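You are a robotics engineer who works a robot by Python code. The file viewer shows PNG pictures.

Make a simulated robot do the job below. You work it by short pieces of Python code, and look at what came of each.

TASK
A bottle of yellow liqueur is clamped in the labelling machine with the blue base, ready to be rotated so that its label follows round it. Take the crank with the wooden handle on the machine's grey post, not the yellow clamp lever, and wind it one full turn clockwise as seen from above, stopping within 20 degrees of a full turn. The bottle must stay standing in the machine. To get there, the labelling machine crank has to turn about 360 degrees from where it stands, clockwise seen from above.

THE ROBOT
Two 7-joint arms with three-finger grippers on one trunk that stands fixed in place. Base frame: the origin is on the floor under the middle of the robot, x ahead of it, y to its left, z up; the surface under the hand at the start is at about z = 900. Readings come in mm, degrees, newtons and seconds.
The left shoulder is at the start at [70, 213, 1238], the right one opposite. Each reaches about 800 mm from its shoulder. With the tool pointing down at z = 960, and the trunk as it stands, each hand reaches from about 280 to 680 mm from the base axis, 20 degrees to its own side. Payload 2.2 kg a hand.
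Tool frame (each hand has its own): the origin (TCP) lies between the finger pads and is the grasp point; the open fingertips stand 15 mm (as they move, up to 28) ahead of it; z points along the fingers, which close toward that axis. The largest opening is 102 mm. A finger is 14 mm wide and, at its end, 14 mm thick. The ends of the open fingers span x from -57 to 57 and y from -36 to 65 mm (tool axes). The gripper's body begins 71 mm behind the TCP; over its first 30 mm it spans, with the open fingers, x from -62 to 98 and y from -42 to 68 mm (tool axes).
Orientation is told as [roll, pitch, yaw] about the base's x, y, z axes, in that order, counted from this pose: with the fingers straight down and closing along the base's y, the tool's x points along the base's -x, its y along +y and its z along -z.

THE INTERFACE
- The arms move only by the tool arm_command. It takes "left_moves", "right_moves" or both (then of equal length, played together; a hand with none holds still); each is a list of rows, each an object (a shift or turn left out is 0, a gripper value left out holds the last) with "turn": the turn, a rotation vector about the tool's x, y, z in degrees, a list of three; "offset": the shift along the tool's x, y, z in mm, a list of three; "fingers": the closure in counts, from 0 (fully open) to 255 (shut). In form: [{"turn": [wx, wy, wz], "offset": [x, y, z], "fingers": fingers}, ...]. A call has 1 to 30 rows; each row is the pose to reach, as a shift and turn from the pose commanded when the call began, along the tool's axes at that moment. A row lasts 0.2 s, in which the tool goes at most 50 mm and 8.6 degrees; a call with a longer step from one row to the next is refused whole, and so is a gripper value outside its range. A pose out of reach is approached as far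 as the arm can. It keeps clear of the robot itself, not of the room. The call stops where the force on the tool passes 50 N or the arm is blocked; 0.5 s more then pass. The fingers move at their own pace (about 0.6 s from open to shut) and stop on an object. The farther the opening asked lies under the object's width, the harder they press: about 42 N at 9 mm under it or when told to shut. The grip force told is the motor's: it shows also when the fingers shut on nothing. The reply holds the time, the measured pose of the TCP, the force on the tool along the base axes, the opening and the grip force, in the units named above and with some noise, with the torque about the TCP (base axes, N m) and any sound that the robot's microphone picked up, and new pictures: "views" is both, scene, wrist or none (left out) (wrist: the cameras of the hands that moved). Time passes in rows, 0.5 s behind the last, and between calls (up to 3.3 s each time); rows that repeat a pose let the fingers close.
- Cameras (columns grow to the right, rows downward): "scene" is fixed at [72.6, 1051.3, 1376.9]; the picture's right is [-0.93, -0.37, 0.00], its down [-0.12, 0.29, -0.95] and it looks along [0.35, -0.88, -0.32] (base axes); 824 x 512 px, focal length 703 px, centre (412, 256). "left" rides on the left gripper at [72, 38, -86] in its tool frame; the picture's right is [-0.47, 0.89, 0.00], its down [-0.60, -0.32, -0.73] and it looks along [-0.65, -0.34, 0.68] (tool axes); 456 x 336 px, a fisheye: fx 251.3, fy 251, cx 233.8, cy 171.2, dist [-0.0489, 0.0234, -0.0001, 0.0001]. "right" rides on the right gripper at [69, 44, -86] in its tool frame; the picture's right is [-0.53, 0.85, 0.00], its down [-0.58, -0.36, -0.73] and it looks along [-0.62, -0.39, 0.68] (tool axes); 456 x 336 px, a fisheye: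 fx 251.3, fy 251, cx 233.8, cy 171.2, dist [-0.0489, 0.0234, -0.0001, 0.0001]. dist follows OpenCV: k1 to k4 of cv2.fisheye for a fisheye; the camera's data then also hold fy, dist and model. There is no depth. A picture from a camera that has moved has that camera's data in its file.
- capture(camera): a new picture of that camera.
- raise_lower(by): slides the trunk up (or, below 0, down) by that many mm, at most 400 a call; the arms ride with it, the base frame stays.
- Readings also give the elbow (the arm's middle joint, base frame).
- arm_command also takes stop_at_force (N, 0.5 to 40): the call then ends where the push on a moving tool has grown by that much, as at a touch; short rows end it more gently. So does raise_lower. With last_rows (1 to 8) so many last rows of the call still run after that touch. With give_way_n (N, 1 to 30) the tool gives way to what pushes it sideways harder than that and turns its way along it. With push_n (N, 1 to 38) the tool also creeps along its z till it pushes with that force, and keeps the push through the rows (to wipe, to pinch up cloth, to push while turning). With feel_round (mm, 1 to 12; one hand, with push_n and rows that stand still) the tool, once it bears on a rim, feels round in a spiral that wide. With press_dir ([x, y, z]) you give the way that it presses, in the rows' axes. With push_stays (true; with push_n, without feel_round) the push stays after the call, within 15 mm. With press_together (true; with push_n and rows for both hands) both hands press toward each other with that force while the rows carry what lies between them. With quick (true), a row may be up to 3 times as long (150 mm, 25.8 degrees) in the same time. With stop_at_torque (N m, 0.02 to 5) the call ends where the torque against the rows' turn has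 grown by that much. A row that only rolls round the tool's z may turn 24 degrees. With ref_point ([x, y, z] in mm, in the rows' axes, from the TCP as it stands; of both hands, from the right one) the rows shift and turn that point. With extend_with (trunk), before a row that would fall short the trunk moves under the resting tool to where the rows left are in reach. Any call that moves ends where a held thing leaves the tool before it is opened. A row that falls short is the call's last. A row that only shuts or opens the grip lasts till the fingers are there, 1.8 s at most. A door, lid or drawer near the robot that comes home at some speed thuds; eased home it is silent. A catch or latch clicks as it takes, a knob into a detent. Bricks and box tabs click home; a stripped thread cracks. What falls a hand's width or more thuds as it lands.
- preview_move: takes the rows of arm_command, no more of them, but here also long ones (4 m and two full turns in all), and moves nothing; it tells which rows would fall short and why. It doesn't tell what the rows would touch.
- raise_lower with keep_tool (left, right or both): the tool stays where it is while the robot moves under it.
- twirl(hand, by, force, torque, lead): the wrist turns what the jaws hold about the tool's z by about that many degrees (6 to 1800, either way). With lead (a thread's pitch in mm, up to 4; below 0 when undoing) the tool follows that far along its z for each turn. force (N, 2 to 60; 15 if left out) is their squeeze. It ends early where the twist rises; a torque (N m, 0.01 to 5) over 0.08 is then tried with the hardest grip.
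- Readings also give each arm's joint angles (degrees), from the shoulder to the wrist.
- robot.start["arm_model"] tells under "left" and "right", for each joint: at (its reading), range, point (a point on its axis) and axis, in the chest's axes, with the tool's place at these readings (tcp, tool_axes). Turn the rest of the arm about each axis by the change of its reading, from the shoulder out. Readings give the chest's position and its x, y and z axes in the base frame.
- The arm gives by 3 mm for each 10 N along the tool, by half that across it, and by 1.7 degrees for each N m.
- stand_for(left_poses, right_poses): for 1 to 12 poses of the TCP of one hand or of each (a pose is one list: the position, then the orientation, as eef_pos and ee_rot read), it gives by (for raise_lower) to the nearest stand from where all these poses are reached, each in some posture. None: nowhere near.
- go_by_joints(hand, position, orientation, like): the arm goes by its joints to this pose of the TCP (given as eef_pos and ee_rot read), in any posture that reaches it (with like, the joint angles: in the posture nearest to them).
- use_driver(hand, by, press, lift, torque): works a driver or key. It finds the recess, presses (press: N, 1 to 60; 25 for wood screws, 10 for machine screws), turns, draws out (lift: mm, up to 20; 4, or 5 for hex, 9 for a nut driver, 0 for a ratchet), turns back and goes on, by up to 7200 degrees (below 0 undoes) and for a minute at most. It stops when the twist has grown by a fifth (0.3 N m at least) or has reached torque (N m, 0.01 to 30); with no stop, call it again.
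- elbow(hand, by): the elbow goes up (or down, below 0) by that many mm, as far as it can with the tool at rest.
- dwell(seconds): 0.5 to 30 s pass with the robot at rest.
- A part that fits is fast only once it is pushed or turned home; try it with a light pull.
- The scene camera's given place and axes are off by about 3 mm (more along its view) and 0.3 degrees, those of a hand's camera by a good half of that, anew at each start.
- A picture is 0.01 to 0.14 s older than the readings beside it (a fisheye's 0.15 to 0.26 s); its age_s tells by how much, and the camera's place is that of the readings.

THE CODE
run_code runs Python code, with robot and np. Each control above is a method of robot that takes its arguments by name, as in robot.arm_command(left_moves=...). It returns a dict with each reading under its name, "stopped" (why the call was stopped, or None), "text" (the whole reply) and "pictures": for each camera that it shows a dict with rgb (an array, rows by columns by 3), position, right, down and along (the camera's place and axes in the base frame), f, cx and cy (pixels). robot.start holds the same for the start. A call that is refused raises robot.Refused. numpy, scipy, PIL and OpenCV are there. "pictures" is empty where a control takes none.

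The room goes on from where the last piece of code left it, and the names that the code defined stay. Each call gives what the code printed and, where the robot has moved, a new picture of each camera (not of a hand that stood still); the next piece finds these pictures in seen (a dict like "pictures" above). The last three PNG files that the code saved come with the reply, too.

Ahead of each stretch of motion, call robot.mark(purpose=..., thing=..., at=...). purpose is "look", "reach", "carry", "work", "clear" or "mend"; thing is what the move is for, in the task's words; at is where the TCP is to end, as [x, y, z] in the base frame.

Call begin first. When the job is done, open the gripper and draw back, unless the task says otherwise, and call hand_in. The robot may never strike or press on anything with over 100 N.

Request:
begin()

```text
The code runs in /workdir/runs/start0.
time: 0.0
left_eef_pos: [250.1, 364.9, 1323.1]
left_ee_rot: [0.0, -0.1, 0.1]
left_ft_force: [-0.1, 0.2, 0.1]
left_moment: [0.01, -0.02, 0.0]
left_width: 99.9
left_gripper_force: 0.1
left_joint angles: [26.6, 126.7, 11.2, 110.1, 138.6, -111.1, 24.4]
left_elbow: [12.1, 452.2, 1414.2]
right_eef_pos: [408.3, 58.1, 1273.5]
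right_ee_rot: [0.1, 0.0, 0.1]
right_ft_force: [-0.1, 0.1, -0.7]
right_moment: [0.01, -0.03, 0.0]
right_width: 99.4
right_gripper_force: 0.1
right_joint angles: [117.2, 1.0, -76.6, 73.0, -66.6, 109.7, -100.6]
right_elbow: [337.9, -192.2, 1378.4]
trunk travel left (down, up): [-775.0, 165.0]
chest position: [-0.2, 0.7, 1238.5]
chest axes: [[1.0, 0.0, 0.0], [0.0, 1.0, 0.0], [0.0, 0.0, 1.0]]
at 0 s; pictures: scene, right, left
```

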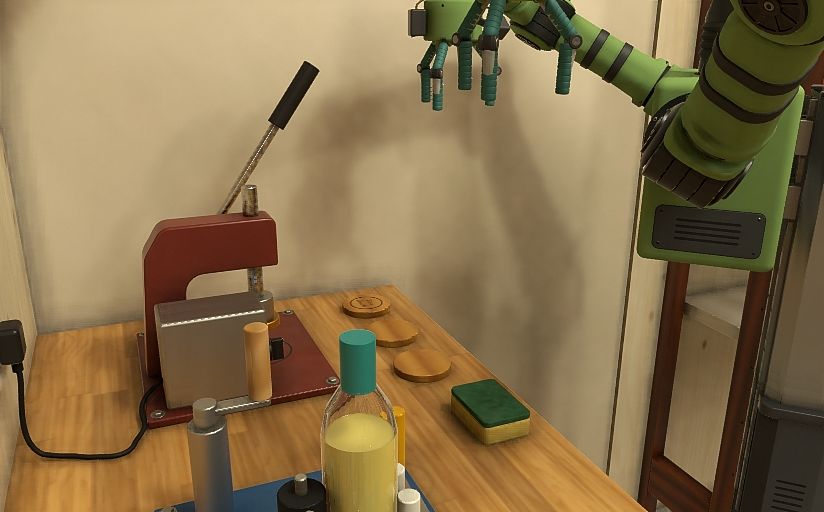

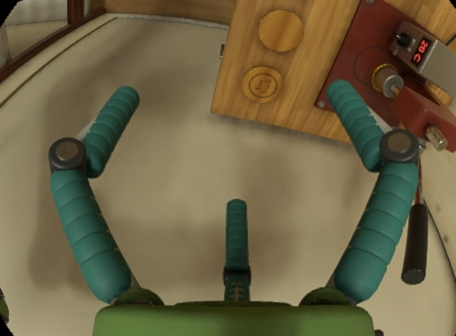

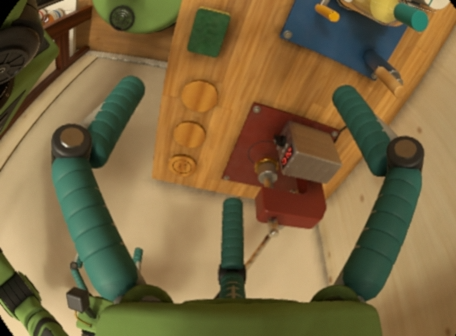

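```python
import numpy as np, cv2
from PIL import Image
s=robot.start
for k,v in s.items():
    if k not in('pictures','text'): print(k,v)
for c,p in s['pictures'].items():
    print(c,{k:v for k,v in p.items() if k!='rgb'})
P0=s['pictures']
Image.fromarray(P0['scene']['rgb']).crop((130,290,480,512)).resize((1400,888),Image.LANCZOS).save('a.png')
Image.fromarray(P0['left']['rgb']).crop((256,0,456,140)).resize((1400,980),Image.LANCZOS).save('b.png')
```

```text
stopped None
time 0.0
left_eef_pos [250.1, 364.9, 1323.1]
left_ee_rot [0.0, -0.1, 0.1]
left_ft_force [-0.1, 0.2, 0.1]
left_moment [0.01, -0.02, 0.0]
left_width 99.9
left_gripper_force 0.1
left_joint angles [26.6, 126.7, 11.2, 110.1, 138.6, -111.1, 24.4]
left_elbow [12.1, 452.2, 1414.2]
right_eef_pos [408.3, 58.1, 1273.5]
right_ee_rot [0.1, 0.0, 0.1]
right_ft_force [-0.1, 0.1, -0.7]
right_moment [0.01, -0.03, 0.0]
right_width 99.4
right_gripper_force 0.1
right_joint angles [117.2, 1.0, -76.6, 73.0, -66.6, 109.7, -100.6]
right_elbow [337.9, -192.2, 1378.4]
trunk travel left (down, up) [-775.0, 165.0]
chest position [-0.2, 0.7, 1238.5]
chest axes [[1.0, 0.0, 0.0], [0.0, 1.0, 0.0], [0.0, 0.0, 1.0]]
arm_model {'left': {'at': [26.63, 126.66, 11.23, 110.08, 138.62, -111.08, 24.42], 'range': [[-66.0, 170.0], [-23.0, 147.0], [-147.0, 147.0], [2.0, 144.0], [-164.0, 164.0], [-115.0, 115.0], [-172.0, 172.0]], 'point': [[70.0, 146.2, 0.0], [70.0, 213.3, 0.0], [45.8, 285.9, 48.3], [12.5, 451.9, 177.6], [88.9, 438.1, 229.9], [249.7, 365.3, 298.2], [249.8, 365.3, 243.2]], 'axis': [[0.0, -1.0, 0.0], [0.8939, 0.0, 0.4483], [0.2676, -0.8022, -0.5337], [0.5268, 0.5856, -0.6161], [-0.8496, 0.3846, -0.3609], [-0.4121, -0.9111, -0.0006], [-0.0014, 0.0, 1.0]], 'slides': [False, False, False, False, False, False, False], 'tcp': [250.0, 365.3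, 84.7], 'tool_axes': [[-1.0, -0.0014, -0.0014], [-0.0014, 1.0, 0.0], [0.0014, 0.0, -1.0]]}, 'right': {'at': [117.16, 1.02, -76.62, 73.01, -66.6, 109.74, -100.63], 'range': [[-66.0, 170.0], [-23.0, 147.0], [-147.0, 147.0], [2.0, 144.0], [-164.0, 164.0], [-115.0, 115.0], [-172.0, 172.0]], 'point': [[70.0, -146.2, 0.0], [70.0, -213.3, 0.0], [150.5, -214.9, 41.3], [335.7, -190.7, 143.8], [376.4, -116.9, 184.6], [409.3, 58.2, 248.6], [409.3, 58.2, 193.6]], 'axis': [[0.0, -1.0, 0.0], [0.4564, 0.0, -0.8898], [0.8896, -0.0178, 0.4564], [-0.4477, -0.2314, 0.8637], [0.1736, 0.925, 0.3379], [-0.9828, 0.1845, -0.0002], [0.0002, 0.0, -1.0]], 'slides': [False, False, False, False, False, False, False], 'tcp': [409.3, 58.2, 35.1], 'tool_axes': [[-1.0, 0.0001, -0.0002], [0.0001, 1.0, 0.0], [0.0002, 0.0, -1.0]]}}
scene {'position': array([  72.6, 1051.3, 1376.9]), 'right': array([-0.9281, -0.3723,  0.    ]), 'down': array([-0.1181,  0.2944, -0.9484]), 'along': array([ 0.3531, -0.8802, -0.3172]), 'f': 703.4, 'cx': 412.0, 'cy': 256.0, 'age_s': 0.076}
right {'position': array([ 340.8,  102.8, 1359.1]), 'right': array([0.5348, 0.8449, 0.0018]), 'down': array([ 0.5761, -0.3662,  0.7308]), 'along': array([ 0.6182, -0.3897, -0.6826]), 'f': 251.3, 'cx': 233.8, 'cy': 171.2, 'fy': 251.0, 'dist': array([-0.0489,  0.0234, -0.0001,  0.0001]), 'model': 'fisheye', 'age_s': 0.185}
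left {'position': array([ 178.5,  405.3, 1408.2]), 'right': array([ 4.648e-01,  8.854e-01, -6.000e-04]), 'down': array([ 0.6036, -0.3163,  0.7318]), 'along': array([ 0.6477, -0.3405, -0.6815]), 'f': 251.3, 'cx': 233.8, 'cy': 171.2, 'fy': 251.0, 'dist': array([-0.0489,  0.0234, -0.0001,  0.0001]), 'model': 'fisheye', 'age_s': 0.197}
at 0 s; pictures: a.png, b.png
```

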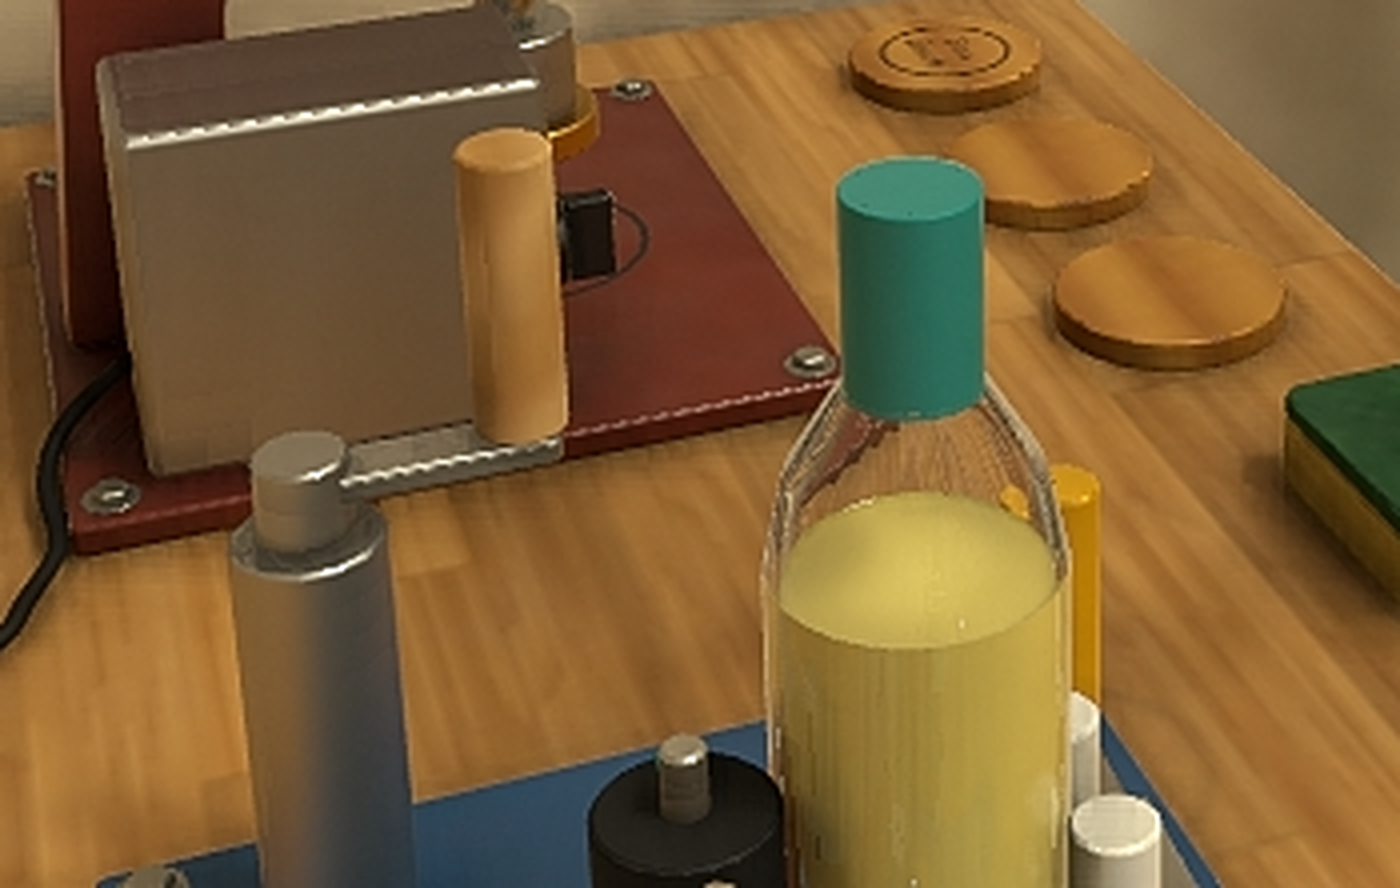

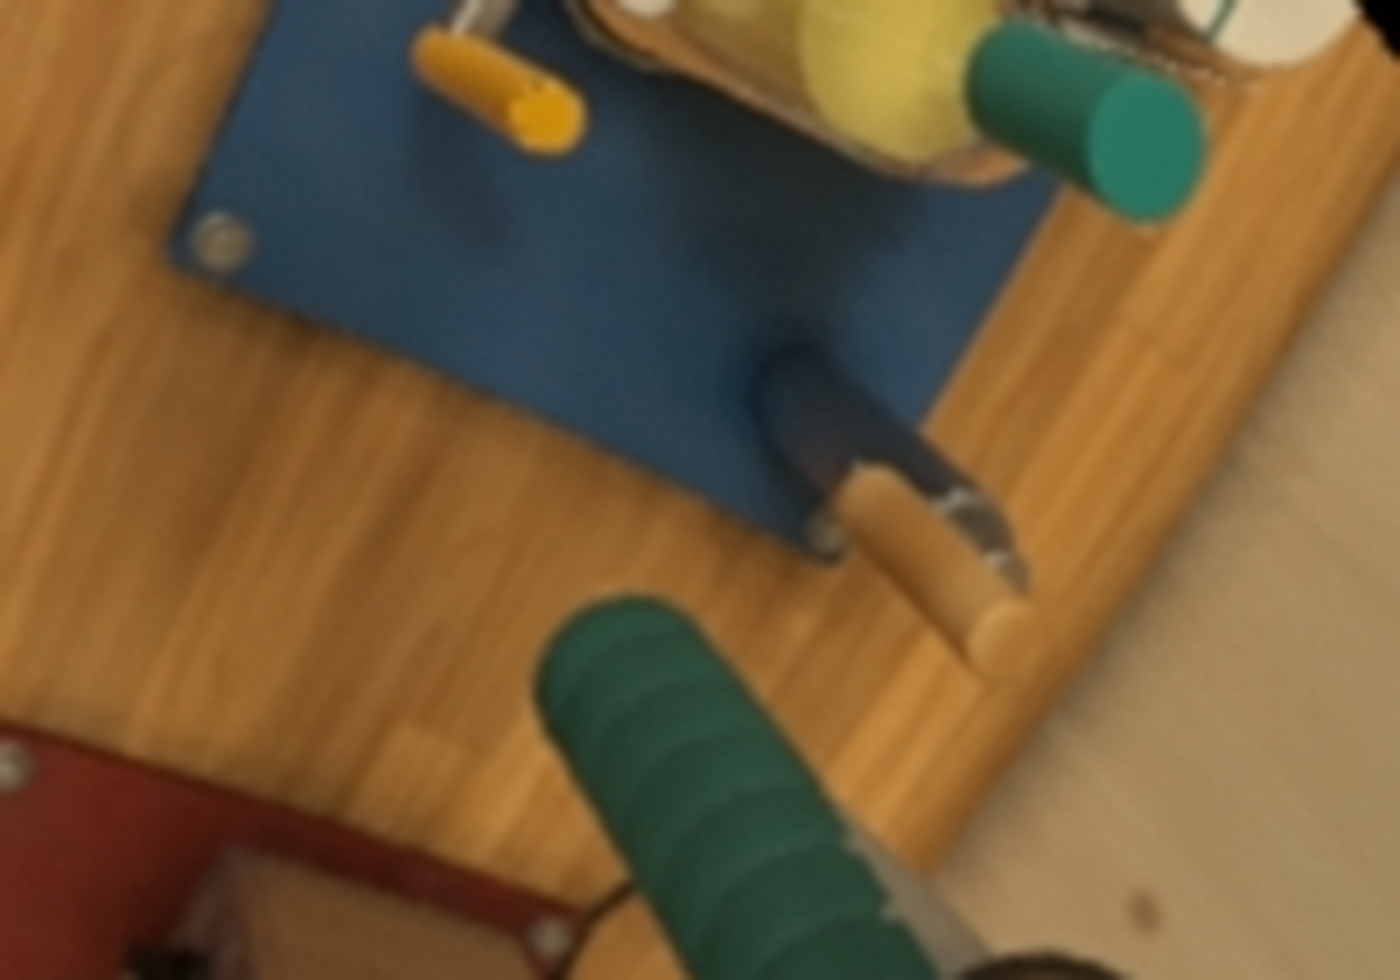

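```python
def ray(p,u,v):
    if p.get('model')=='fisheye':
        K=np.array([[p['f'],0,p['cx']],[0,p['fy'],p['cy']],[0,0,1.]])
        x,y=cv2.fisheye.undistortPoints(np.array([[[u,v]]],float),K,np.array(p['dist'],float))[0,0]
    else:
        x,y=(u-p['cx'])/p['f'],(v-p['cy'])/p['f']
    d=x*np.array(p['right'])+y*np.array(p['down'])+np.array(p['along'])
    return np.array(p['position'],float),d/np.linalg.norm(d)
def proj(p,X):
    X=np.atleast_2d(X).astype(float)-p['position']
    c=np.stack([X@p['right'],X@p['down'],X@p['along']],1)
    if p.get('model')=='fisheye':
        r=np.hypot(c[:,0],c[:,1]);th=np.arctan2(r,c[:,2]);k=p['dist']
        td=th*(1+k[0]*th**2+k[1]*th**4+k[2]*th**6+k[3]*th**8)
        return np.stack([p['cx']+p['f']*td*c[:,0]/r,p['cy']+p['fy']*td*c[:,1]/r],1)
    return np.stack([p['cx']+p['f']*c[:,0]/c[:,2],p['cy']+p['f']*c[:,1]/c[:,2]],1)
def tri(rs):
    A=np.zeros((3,3));b=np.zeros(3)
    for o,d in rs:
        M=np.eye(3)-np.outer(d,d);A+=M;b+=M@o
    X=np.linalg.solve(A,b)
    return X,[round(float(np.linalg.norm(np.cross(X-o,d))),1) for o,d in rs]
def atz(r,z):
    o,d=r;return o+d*(z-o[2])/d[2]
S=P0['scene'];L=P0['left']
sc=lambda x,y:ray(S,130+x/4,290+y/4)
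lc=lambda x,y:ray(L,256+x/7,y/7)
print('handle top',tri([sc(503,149),lc(1003,637)]))
print('handle bot',tri([sc(522,424),lc(872,503)]))
print('cap top',tri([sc(910,187),lc(1146,148)]))
print('yellow top',tri([sc(1065,485),lc(547,117)]))
print('screw',tri([sc(152,888),lc(826,538)]))
print('hub top',tri([sc(299,456),lc(995,580)]))
for z in (1040,1050,1060,1070,1080): print(z,atz(sc(299,456),z))
print('red screw', tri([sc(110,494),lc(549,936)]), tri([sc(810,360),lc(3,768)]))
```

```text
handle top (array([ 418.6287871 ,  564.1381735 , 1113.74460304]), [1.5, 1.5])
handle bot (array([ 419.38197277,  564.95774915, 1044.71658855]), [0.6, 0.6])
cap top (array([ 301.15426815,  596.72200392, 1139.89378619]), [0.2, 0.2])
yellow top (array([ 304.43677155,  513.33850097, 1025.84517569]), [0.1, 0.1])
screw (array([513.28900549, 601.78410569, 914.24300581]), [0.6, 0.6])
hub top (array([ 454.57168625,  599.51509241, 1046.39910157]), [1.9, 1.9])
1040 [ 464.88858153  589.34621858 1040.        ]
1050 [ 453.24451559  603.05811473 1050.        ]
1060 [ 441.60044965  616.77001088 1060.        ]
1070 [ 429.95638371  630.48190704 1070.        ]
1080 [ 418.31231777  644.19380319 1080.        ]
red screw (array([644.26802439, 462.39114751, 916.43123862]), [2.8, 2.8]) (array([486.95421467, 303.49099585, 915.57071471]), [1.5, 1.5])
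at 0 s; pictures: none, as the robot has not moved
```

```python
def avg(cam,n=6):
    ps=[]
    for i in range(n):
        r=robot.capture(camera=cam); ps.append(r['pictures'][cam])
    p=dict(ps[-1]); p['rgb']=np.mean([q['rgb'].astype(float) for q in ps],0).round().astype(np.uint8); return p
S=avg('scene');L=avg('left')
print(L['position'],L['along'])
Image.fromarray(S['rgb']).crop((170,310,290,440)).resize((1080,1170),Image.BICUBIC).save('a.png')
Image.fromarray(L['rgb']).resize((1368,1008),Image.BICUBIC).save('b.png')
Image.fromarray(L['rgb']).crop((350,35,420,105)).resize((1050,1050),Image.BICUBIC).save('c.png')
from scipy.spatial.transform import Rotation as Rot
am=s['arm_model']['left']
def fk(q,full=False):
    R=np.eye(3);t=np.zeros(3);pts=[]
    for i in range(7):
        a=np.array(am['axis'][i]);a/=np.linalg.norm(a);p=np.array(am['point'][i])
        pts.append(R@p+t)
        Ri=Rot.from_rotvec(a*np.radians(q[i]-am['at'][i])).as_matrix()
        t=R@(p-Ri@p)+t;R=R@Ri
    T=R@np.array(am['tcp'])+t; A=R@np.array(am['tool_axes']).T
    return (T,A,pts) if full else (T,A)
for e in (2,5,10,15,20,25,30,40,50,60):
    q=list(am['at']);q[3]=e
    T,A,pts=fk(q,True);print(e,np.linalg.norm(pts[5]-pts[1]))
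```

```text
[ 178.5  405.3 1408.2] [ 0.6477 -0.3405 -0.6815]
2 580.8527281856927
5 581.893961987736
10 582.7442999182173
15 582.4870971321728
20 581.1228455468106
25 578.6541544516311
30 575.0857458027192
40 564.6791722176031
50 549.9827370700483
60 531.1089256877465
at 0 s; pictures: a.png, b.png, c.png
```

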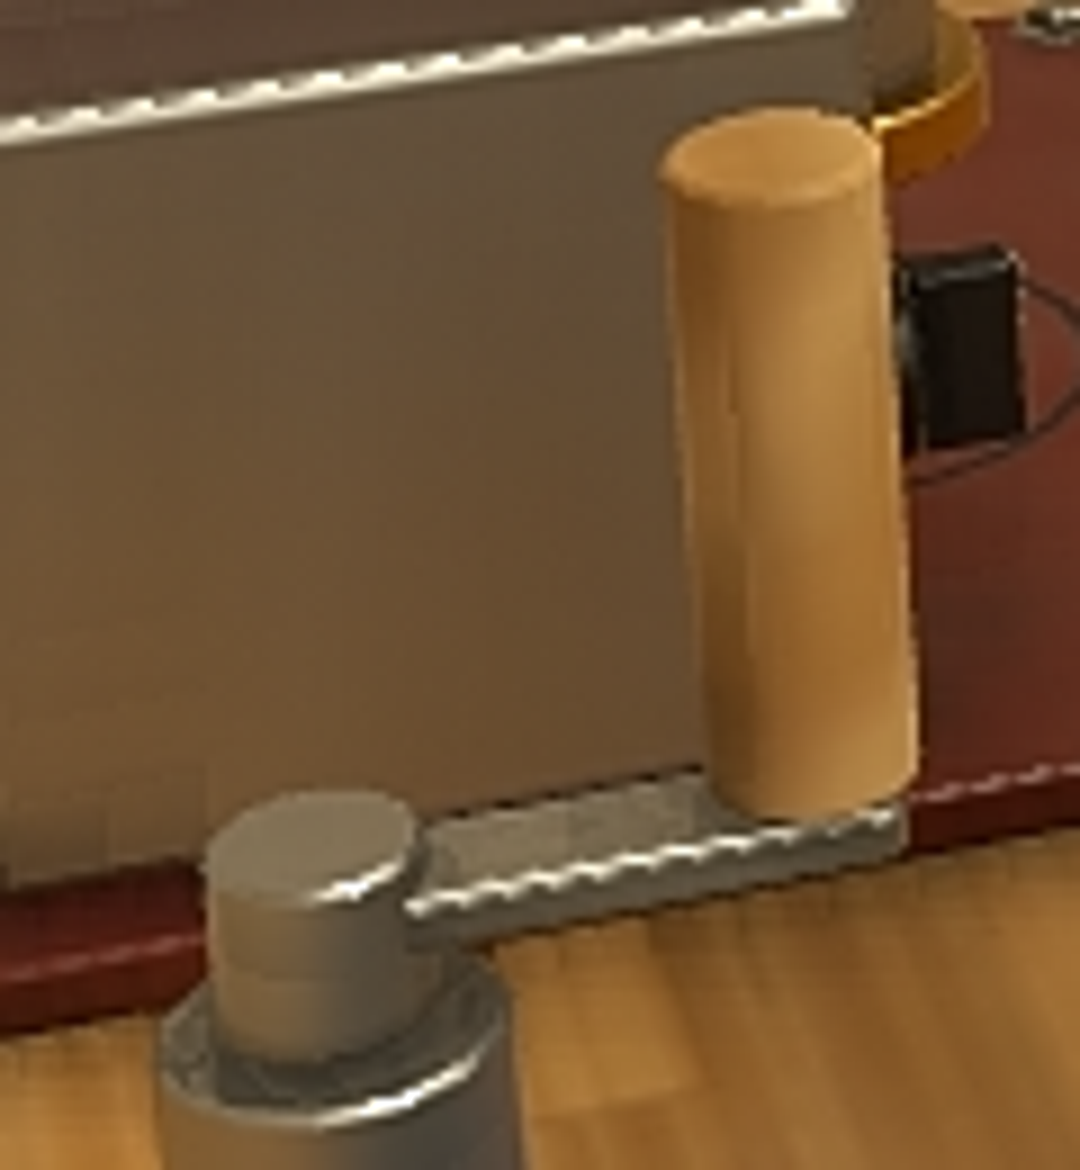

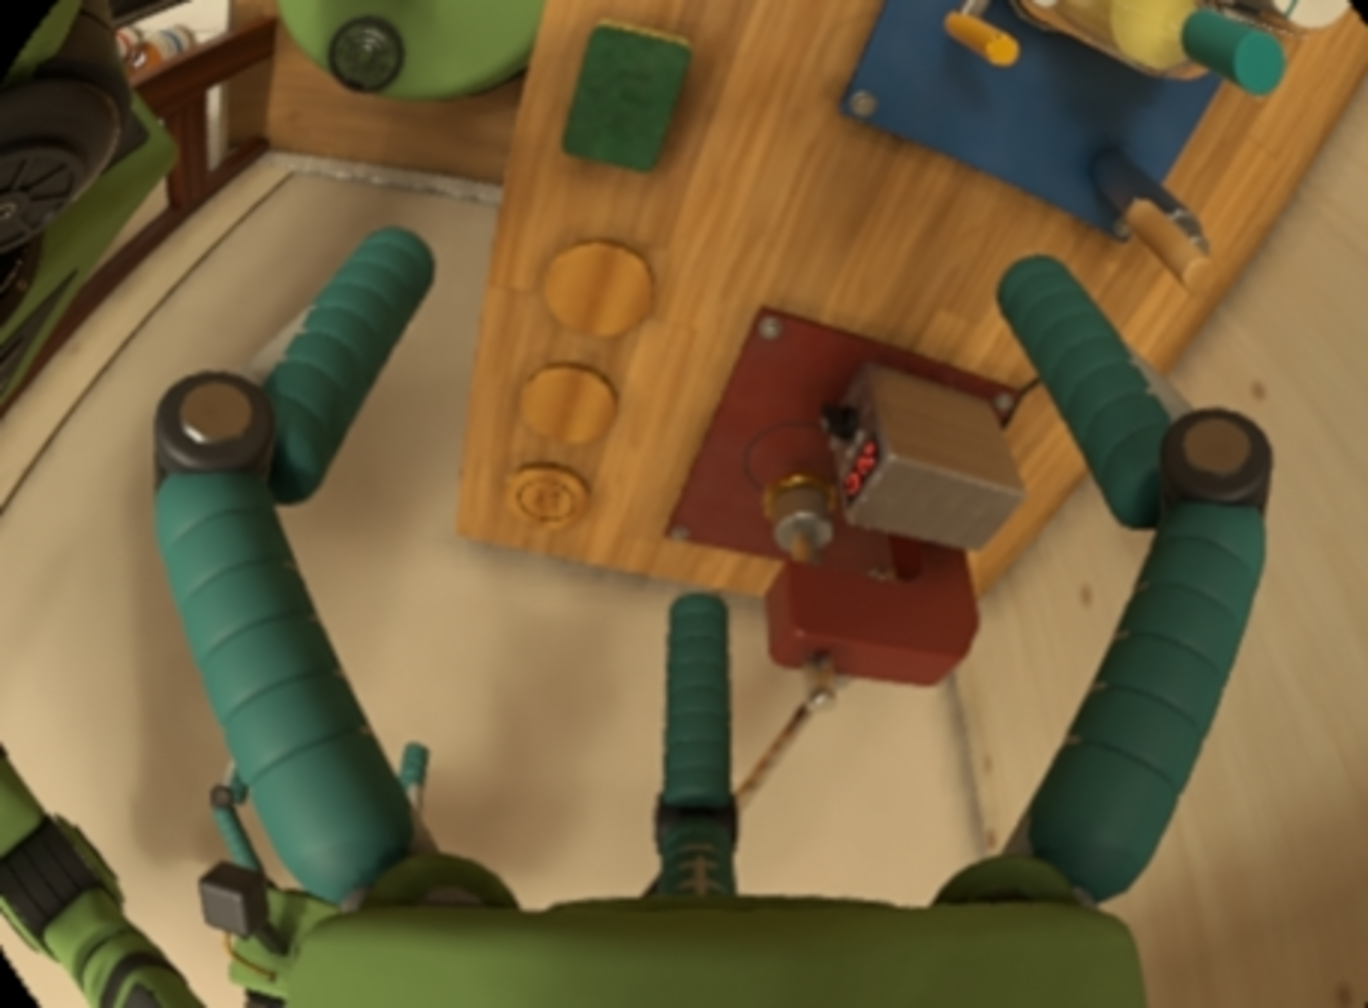

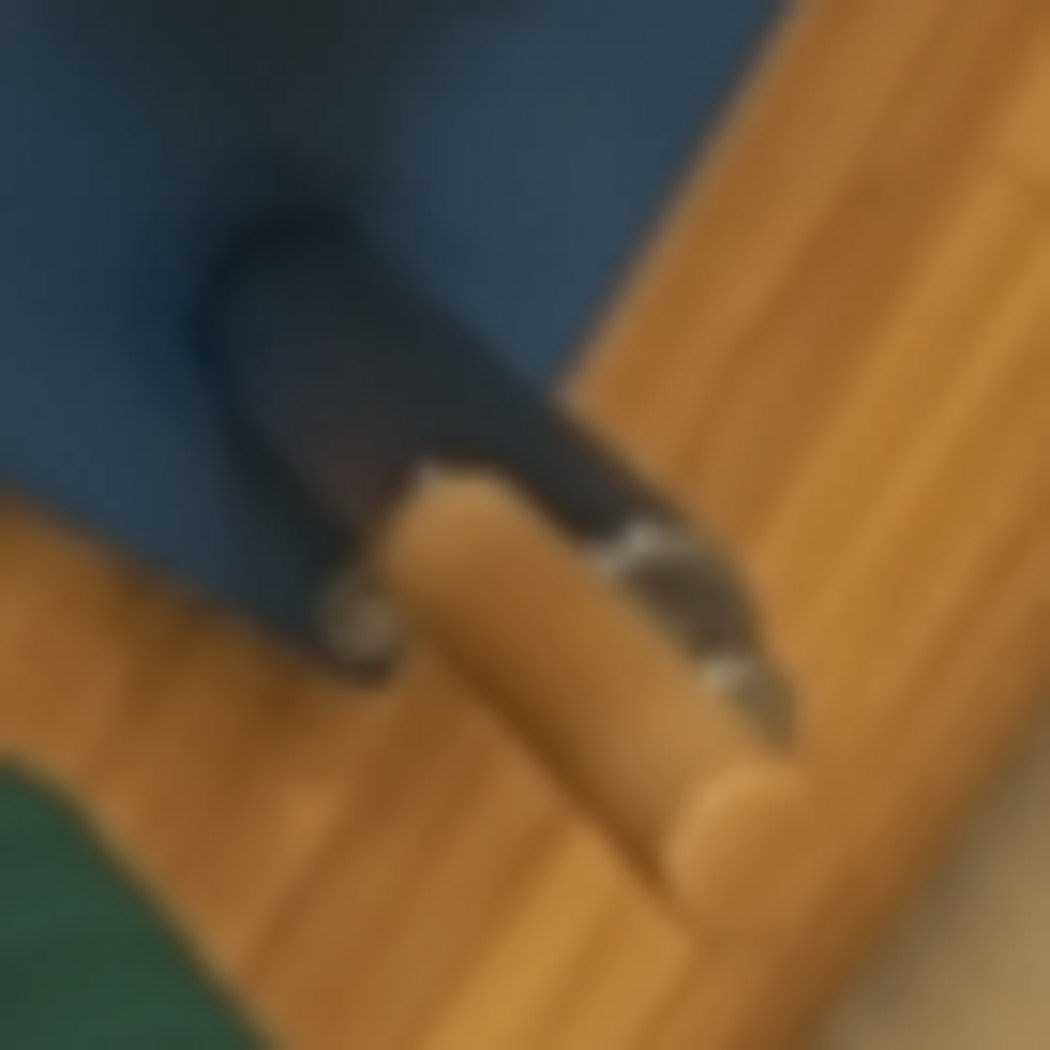

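```python
sc=lambda x,y:ray(S,170+x/9,310+y/9)
lc=lambda x,y:ray(L,350+x/15,35+y/15)
lb=lambda x,y:ray(L,x/3,y/3)
print('handle top',tri([sc(772,157),lc(752,850)]))
print('handle bot',tri([sc(812,768),lc(462,550)]))
print('hub top',tri([sc(313,846),lc(715,735)]))
print('post top',tri([sc(335,1040),lc(665,640)]))
print('post base',atz(lc(300,315),912))
for z in (1043,1046,1049,1052): print(z,atz(sc(313,846),z))
print('wall', [atz(lb(*p),900).round() for p in [(1366,92),(1290,212),(1200,340),(1075,490),(985,592)]])
print('front edge', [atz(lb(*p),900).round() for p in [(545,5),(500,200),(460,535)]])
print('blue', [atz(lb(*p),912).round() for p in [(840,105),(1120,240),(1220,85),(885,0)]])
hub=np.array([455,599.]);Rr=50
for tilt in (0,5,8,10,12,15):
    poses=[]
    for a in np.radians(np.arange(0,360,45)):
        d=np.array([1,1,0])/2**.5
        Rt=Rot.from_rotvec(np.cross([0,0,-1],d)*np.radians(tilt))
        poses.append([hub[0]+Rr*np.cos(a),hub[1]+Rr*np.sin(a),1095]+list(Rt.as_euler('xyz',degrees=True)))
    r=robot.stand_for(left_poses=poses)
    print(tilt,r if not isinstance(r,dict) else r.get('text'))
```

```text
handle top (array([ 418.79784851,  564.85762858, 1114.42631106]), [0.7, 0.7])
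handle bot (array([ 419.0724951 ,  565.31252027, 1045.44310589]), [0.9, 0.9])
hub top (array([ 456.32491979,  598.14701763, 1045.77858306]), [1.2, 1.2])
post top (array([ 453.52560285,  601.8058131 , 1026.51677024]), [0.6, 0.6])
post base [456.52558138 602.77512083 912.        ]
1043 [ 461.37167932  593.4502874  1043.        ]
1046 [ 457.87867232  597.5639416  1046.        ]
1049 [ 454.38566532  601.67759581 1049.        ]
1052 [ 450.89265831  605.79125001 1052.        ]
wall [array([459., 891., 900.]), array([557., 789., 900.]), array([667., 676., 900.]), array([812., 517., 900.]), array([940., 387., 900.])]
front edge [array([187., 286., 900.]), array([295., 178., 900.]), array([572., -92., 900.])]
blue [array([340., 424., 912.]), array([522., 599., 912.]), array([414., 717., 912.]), array([282., 482., 912.])]
0 by: None
5 by: None
8 by: None
10 by: None
12 by: 100.0
15 by: 0.0
at 0 s; pictures: scene
```

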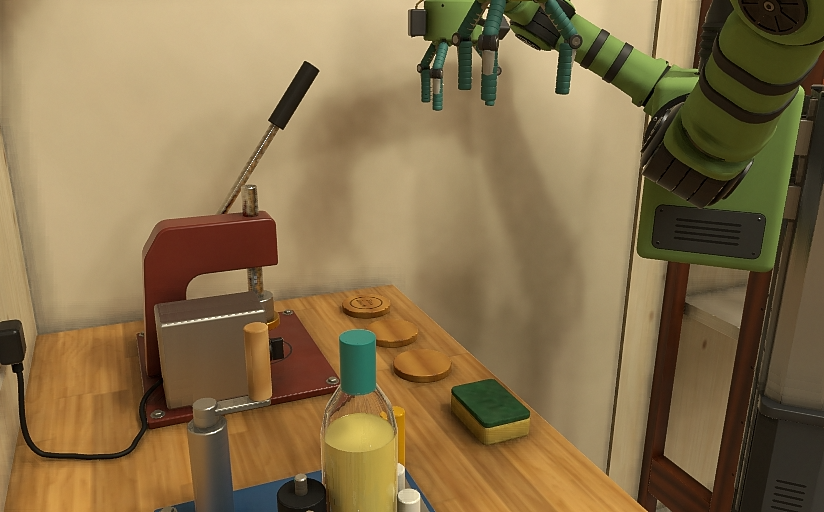

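```python
R0=np.diag([-1.,1,-1])
def Rof(e): return Rot.from_euler('xyz',e,degrees=True).as_matrix()@R0
def eul(R): return Rot.from_matrix(R@R0).as_euler('xyz',degrees=True)
def ori(tilt,yaw,dirdeg=45):
    d=np.array([np.cos(np.radians(dirdeg)),np.sin(np.radians(dirdeg)),0])
    return Rot.from_rotvec(np.cross([0,0,-1],d)*np.radians(tilt)).as_matrix()@Rof([0,0,yaw])
def rows(cur,poses,fing=None):
    p0,Rc=cur;out=[]
    for i,(p,R) in enumerate(poses):
        r={'offset':[float(x) for x in Rc.T@(np.array(p)-p0)],'turn':[float(x) for x in Rot.from_matrix(Rc.T@R).as_rotvec(degrees=True)]}
        if fing is not None: r['fingers']=int(round(fing[i] if hasattr(fing,'__len__') else fing))
        out.append(r)
    return out
cur=(np.array(s['left_eef_pos']),Rof(s['left_ee_rot']))
hub=np.array([455,600.5]);a0=np.arctan2(565-600.5,419-455)
for tilt in (6,8,10,12,14):
    R=ori(tilt,-45)
    ps=[([410,556,1180],R)]+[([hub[0]+50*np.cos(a),hub[1]+50*np.sin(a),1100],R) for a in a0-np.radians(np.arange(0,361,20))]
    r=robot.preview_move(left_moves=rows(cur,ps))
    print(tilt,r['text'] if isinstance(r,dict) else r);print()
```

```text
6 every row is in reach

8 every row is in reach

10 every row is in reach

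12 every row is in reach

14 every row is in reach
at 0 s; pictures: scene
```

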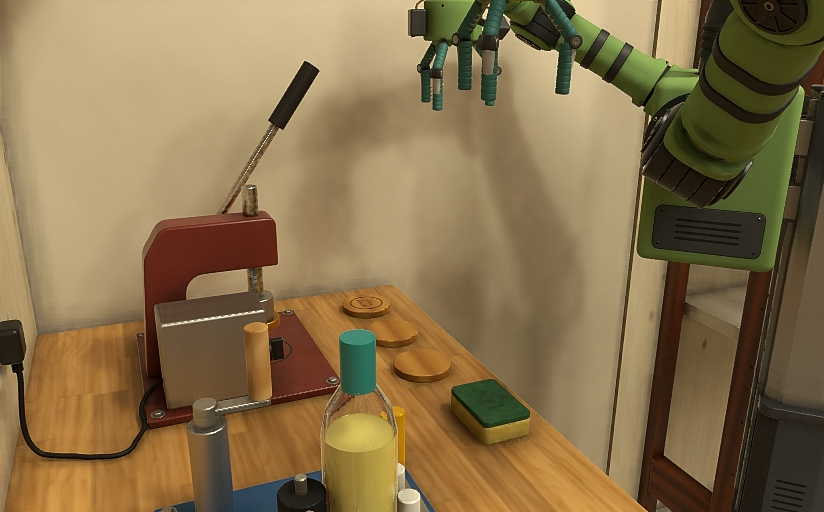

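```python
for tilt in (0,2,4,5):
    R=ori(tilt,-45)
    ps=[([410,556,1180],R)]+[([hub[0]+50*np.cos(a),hub[1]+50*np.sin(a),1100],R) for a in a0-np.radians(np.arange(0,361,20))]
    r=robot.preview_move(left_moves=rows(cur,ps))
    print(tilt,r['text']);print()
sh=np.array([69.8,214,1238.5])
for tilt in (0,4,6,8,10,12,15):
    R=ori(tilt,-45);far=np.array([*(hub+50*np.array([1,1])/2**.5),1098]);w=far-213.5*R[:,2]
    print(tilt,np.linalg.norm(w-sh))
```

```text
0 left hand would fall short: row 9, 10, 11, 12, 13 (row 9: joint 1, 5 at its end (1 is at the shoulder); short by 10.0 mm and 0.0 degrees; another posture of the arm reaches the last pose; with extend_with the robot looks for a place from which the rows are in reach)

2 left hand would fall short: row 10, 11, 12 (row 10: joint 1, 5 at its end (1 is at the shoulder); short by 17.0 mm and 0.0 degrees; another posture of the arm reaches the last pose; with extend_with the robot looks for a place from which the rows are in reach)

4 left hand would fall short: row 11 (row 11: joint 1, 5 at its end (1 is at the shoulder); short by 9.0 mm and 0.0 degrees; another posture of the arm reaches the last pose; with extend_with the robot looks for a place from which the rows are in reach)

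5 every row is in reach

0 600.131419194301
4 585.287192883176
6 577.8401598589049
8 570.3880146687504
10 562.93981387603
12 555.5049729926938
15 544.3992720938442
at 0 s; pictures: scene
```

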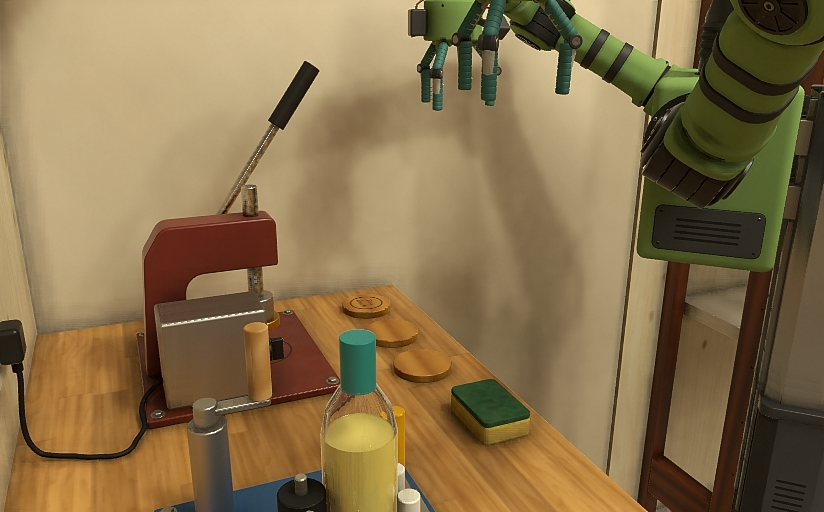

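```python
from scipy.spatial.transform import Slerp
Rg=ori(10,-45)
def path(a,b,n):
    sl=Slerp([0,1],Rot.from_matrix([a[1],b[1]]));out=[]
    for i in range(1,n+1):
        t=i/n;u=t*t*(3-2*t)
        out.append((a[0]+(np.array(b[0])-a[0])*u,sl(u).as_matrix()))
    return out
def brief(r):
    print({k:r[k] for k in ('time','stopped','left_eef_pos','left_ee_rot','left_ft_force','left_moment','left_width','left_gripper_force','left_joint angles','left_elbow','chest position') if k in r})
G=np.array([419,565,1100.])
pre=G-70*Rg[:,2]
ps=path(cur,(pre,Rg),12)
rw=rows(cur,ps,np.linspace(0,90,13)[1:])
print(robot.preview_move(left_moves=rw)['text'])
robot.mark(purpose='reach',thing='wooden handle of the labelling machine crank',at=[float(x) for x in G])
r=robot.arm_command(left_moves=rw)
print(r['text']);cur=(pre,Rg)
```

```text
every row is in reach
time: 2.9
left_eef_pos: [410.7, 557.9, 1169.0]
left_ee_rot: [10.1, -0.1, -44.8]
left_ft_force: [0.4, -0.3, -1.6]
left_moment: [-0.01, 0.0, 0.0]
left_width: 63.5
left_gripper_force: 0.0
left_joint angles: [-4.5, 112.2, 6.3, 84.7, 105.1, -85.8, -47.3]
left_elbow: [110.1, 490.0, 1351.2]
right_eef_pos: [408.3, 58.1, 1273.5]
right_ee_rot: [0.1, 0.0, 0.1]
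right_ft_force: [0.7, -0.1, -0.5]
right_moment: [-0.03, -0.01, -0.02]
right_width: 99.4
right_gripper_force: 0.0
right_joint angles: [117.0, 1.1, -76.7, 73.2, -66.7, 109.6, -100.5]
right_elbow: [338.1, -192.5, 1382.1]
left joints allow a turn about the tool's z of: [120.0, -240.0]
trunk travel left (down, up): [-775.0, 165.0]
chest position: [0.2, 0.6, 1238.8]
chest axes: [[1.0, 0.0, 0.0], [0.0, 1.0, 0.0], [0.0, 0.0, 1.0]]
at 3 s; pictures: scene, left
```

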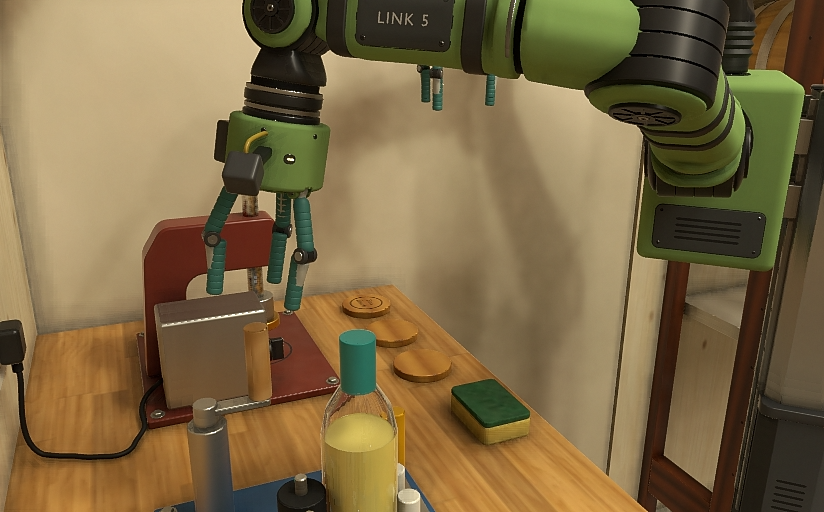

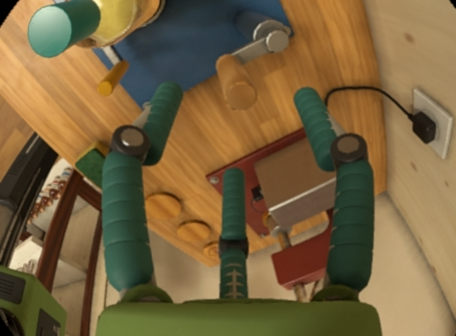

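```python
L1=avg('left');S1=avg('scene',3)
print(L1['position'],L1['along'])
def circ(c,r,n=60):
    a=np.linspace(0,2*np.pi,n);return np.stack([c[0]+r*np.cos(a),c[1]+r*np.sin(a),np.full(n,c[2])],1)
def show(p,box,k,curves,name):
    im=np.array(Image.fromarray(p['rgb']).crop(box).resize(((box[2]-box[0])*k,(box[3]-box[1])*k),Image.BICUBIC))
    for c in curves:
        uv=(proj(p,c)-box[:2])*k
        for q in uv: cv2.circle(im,(int(q[0]),int(q[1])),1,(255,0,255),-1)
    Image.fromarray(im).save(name)
cs=[circ([419,565,1114.5],11),circ([419,565,1045],11),circ([455,600.5,1048],11),circ([455,600.5,1027],17)]
show(L1,(200,0,310,120),9,[],'a.png')
show(L1,(200,0,310,120),9,cs,'b.png')
show(S,(170,310,290,440),8,cs,'c.png')
```

```text
[ 375.2  625.2 1260.2] [ 0.3081 -0.6097 -0.7303]
at 3 s; pictures: a.png, b.png, c.png
```

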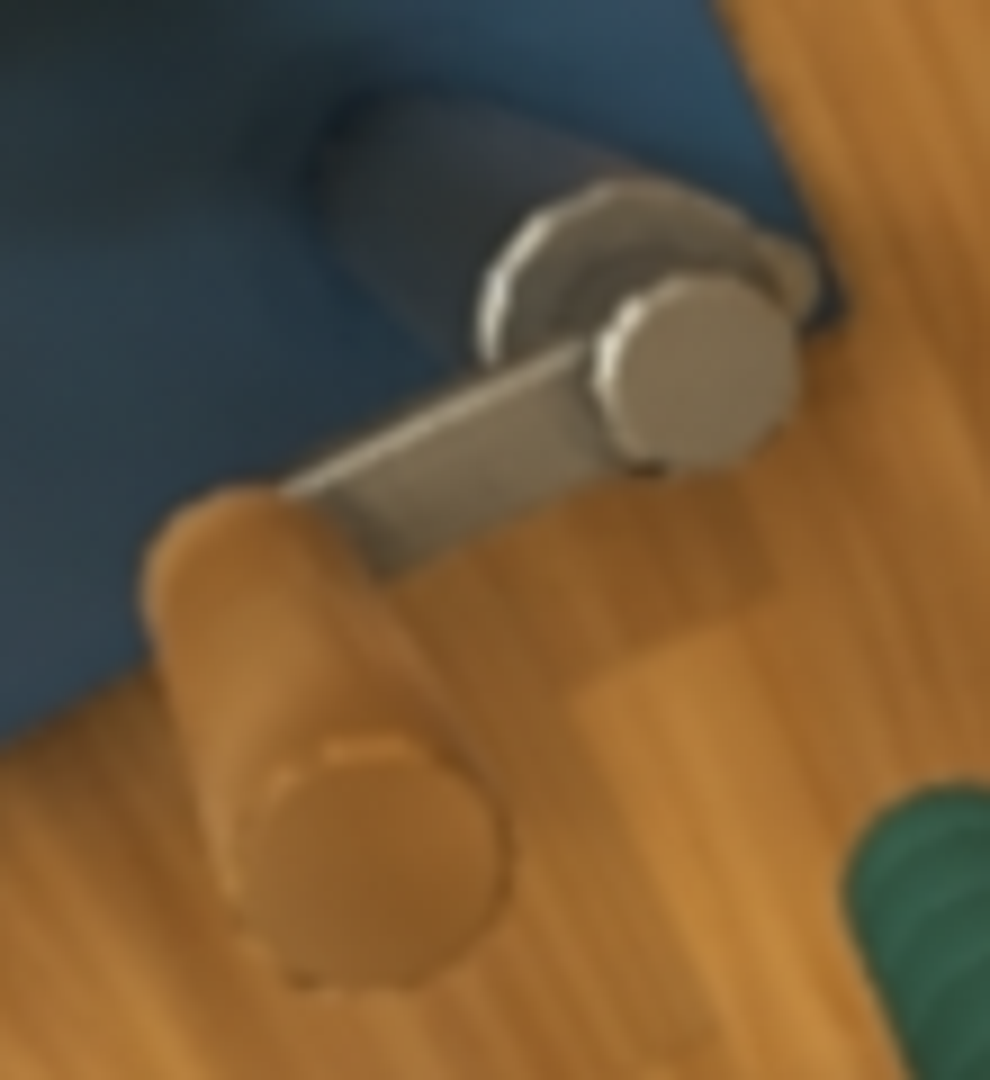

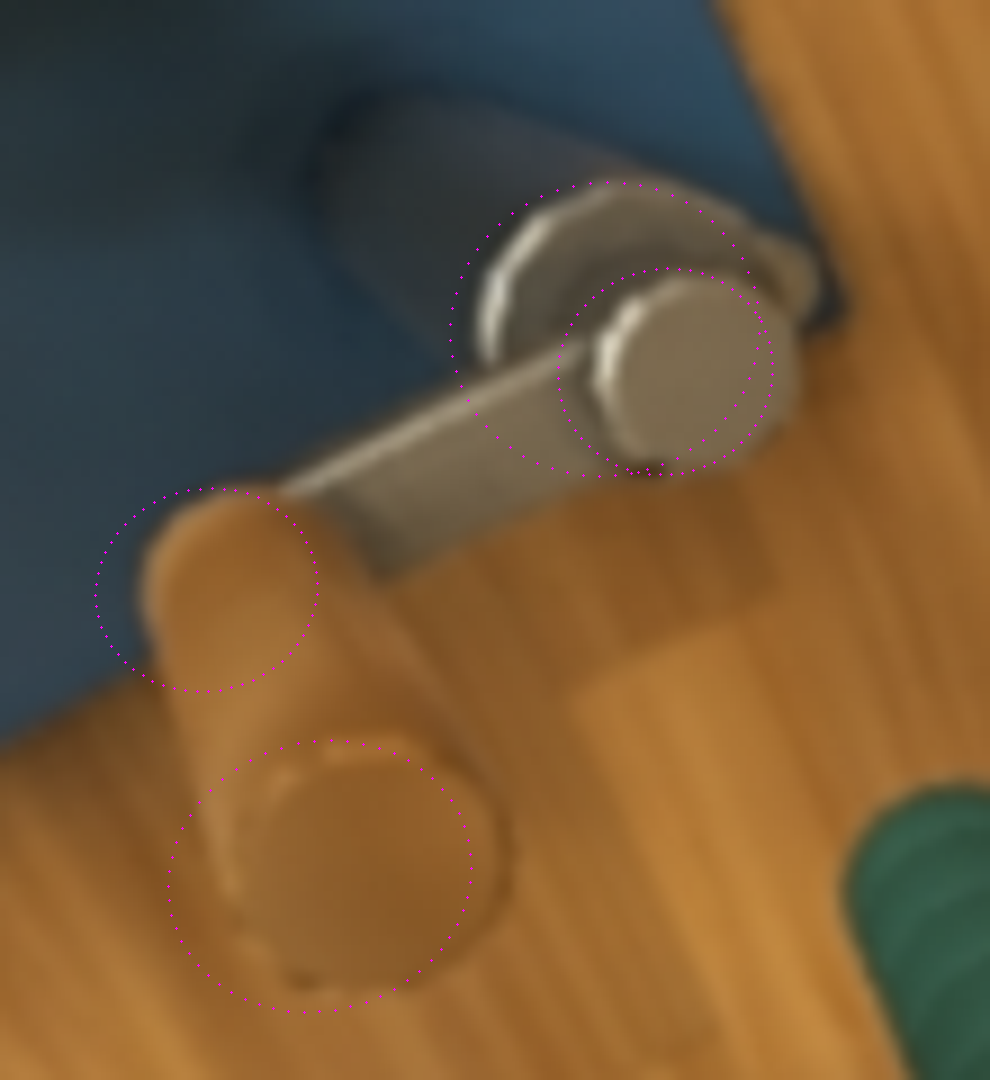

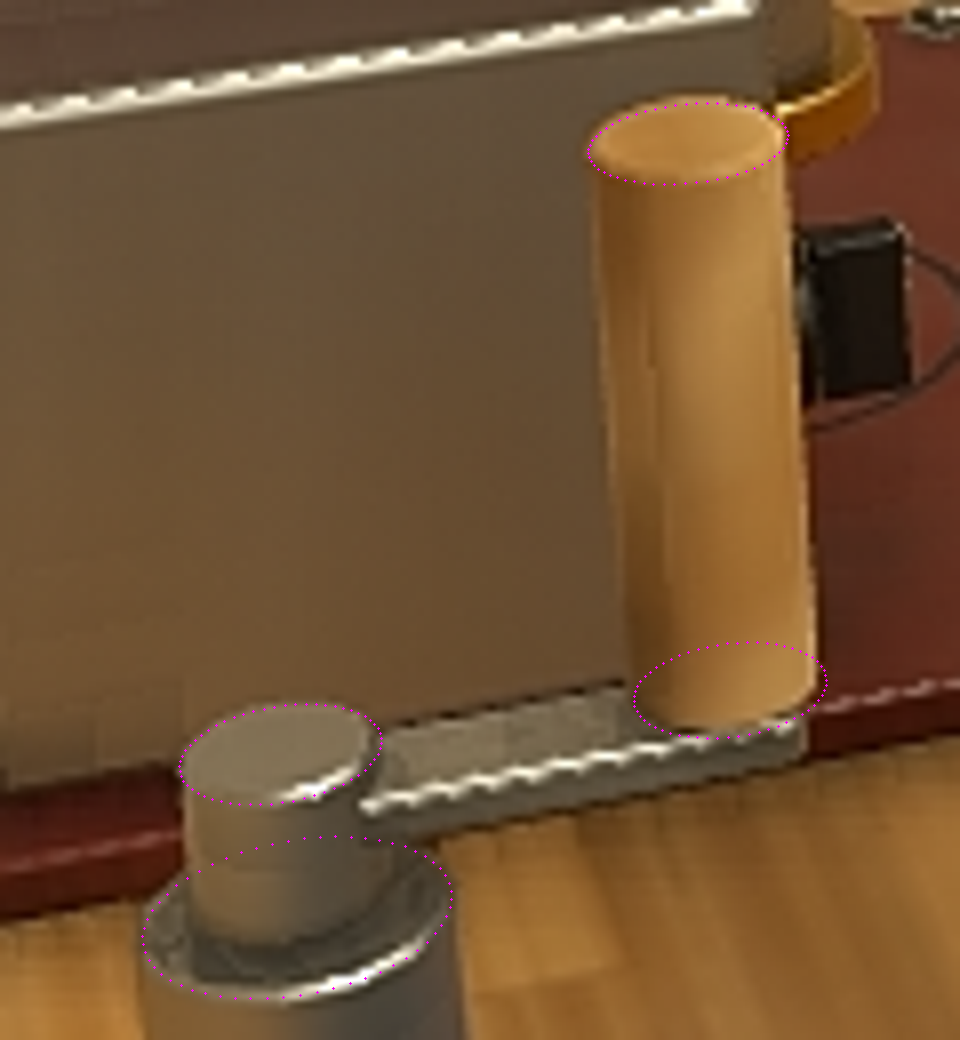

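```python
l1=lambda x,y:ray(L1,200+x/9,y/9)
print('handle top',tri([sc(772,157),lc(752,850),l1(369,864)]),tri([sc(772,157),l1(369,864)]))
print('handle bot',tri([sc(812,768),lc(462,550),l1(248,586)]),tri([sc(812,768),l1(248,586)]))
print('hub top',tri([sc(313,846),lc(715,735),l1(697,372)]),tri([sc(313,846),l1(697,372)]))
for dz in (-4,-2,0,2,4):
    h=atz(l1(369,864),1114+dz);hb=atz(l1(248,586),1044+dz);c=atz(l1(697,372),1047+dz)
    print(dz,h.round(1),hb.round(1),c.round(1),np.linalg.norm((c-h)[:2]).round(1),np.linalg.norm((c-hb)[:2]).round(1))
print(robot.capture(camera='left')['text'])
```

```text
handle top (array([ 420.34901733,  565.57624016, 1113.78916023]), [1.5, 1.5, 2.2]) (array([ 420.37622305,  566.37658789, 1115.21066352]), [1.7, 1.7])
handle bot (array([ 420.76113671,  565.65412037, 1044.71054113]), [1.3, 1.9, 2.2]) (array([ 421.40838096,  565.84581693, 1045.71246318]), [1.5, 1.5])
hub top (array([ 457.33948955,  599.39654418, 1045.5272277 ]), [1.5, 2.1, 2.4]) (array([ 456.58683458,  600.98784333, 1048.3621902 ]), [1.3, 1.3])
-4 [ 423.5  565.2 1110. ] [ 423.9  565.1 1040. ] [ 459.9  601.  1043. ] 51.0 50.8
-2 [ 422.8  566.  1112. ] [ 423.5  565.7 1042. ] [ 459.1  601.2 1045. ] 50.5 50.3
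0 [ 422.2  566.8 1114. ] [ 423.   566.2 1044. ] [ 458.3  601.5 1047. ] 50.0 49.8
2 [ 421.5  567.6 1116. ] [ 422.6  566.8 1046. ] [ 457.5  601.7 1049. ] 49.6 49.4
4 [ 420.9  568.4 1118. ] [ 422.2  567.3 1048. ] [ 456.8  601.9 1051. ] 49.1 48.9
taken
at 3 s; pictures: none, as the robot has not moved
```

```python
cur=(np.array([410.6,557.4,1169.0]),Rg)
G=np.array([421.7,566.5,1100.]);hub=np.array([457.6,601.3])
ps=path(cur,(G,Rg),6);ps+= [ps[-1]]*3
rw=rows(cur,ps,[90,95,100,110,120,135,165,195,195])
robot.mark(purpose='reach',thing='wooden handle of the labelling machine crank',at=[float(x) for x in G])
r=robot.arm_command(left_moves=rw)
brief(r);cur=(G,Rg)
```

```text
{'time': 5.8, 'stopped': None, 'left_eef_pos': [422.5, 566.3, 1098.7], 'left_ee_rot': [9.9, 0.1, -44.9], 'left_ft_force': [1.4, -2.3, -0.4], 'left_moment': [0.02, -0.01, -0.01], 'left_width': 25.4, 'left_gripper_force': 12.5, 'left_joint angles': [-13.1, 108.3, 6.2, 84.9, 101.6, -77.2, -46.6], 'left_elbow': [121.4, 498.6, 1327.5], 'chest position': [0.5, 0.1, 1238.8]}
at 6 s; pictures: scene, left
```

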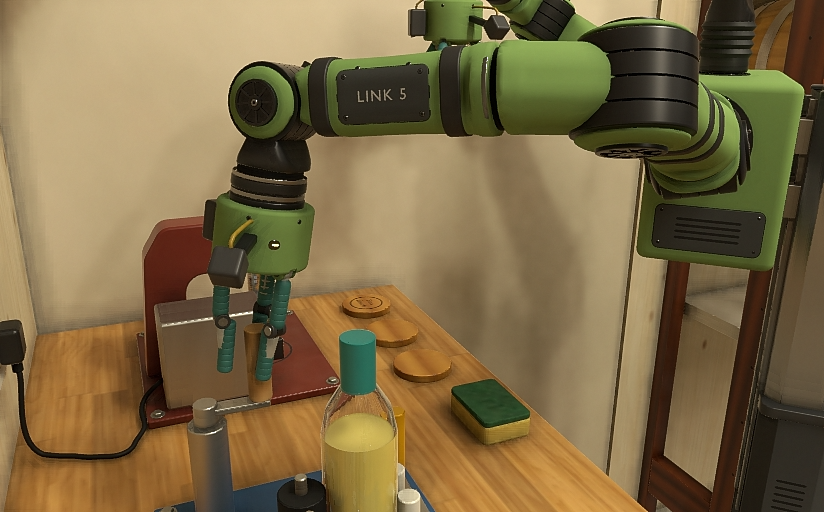

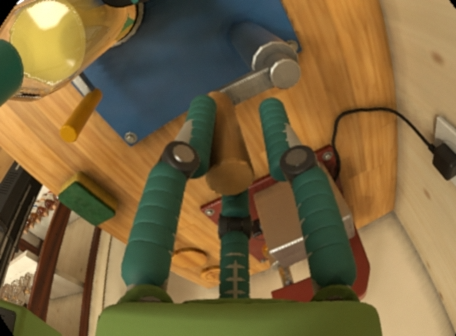

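```python
L2=avg('left',4);S2=avg('scene',3)
cs=[circ([421.7,566.5,1114.5],10.3),circ([421.7,566.5,1045],10.3),circ([457.6,601.3,1048],11)]
show(L2,(150,30,330,240),5,cs,'a.png')
show(S2,(180,260,320,440),6,[],'b.png')
```

```text
at 6 s; pictures: a.png, b.png
```

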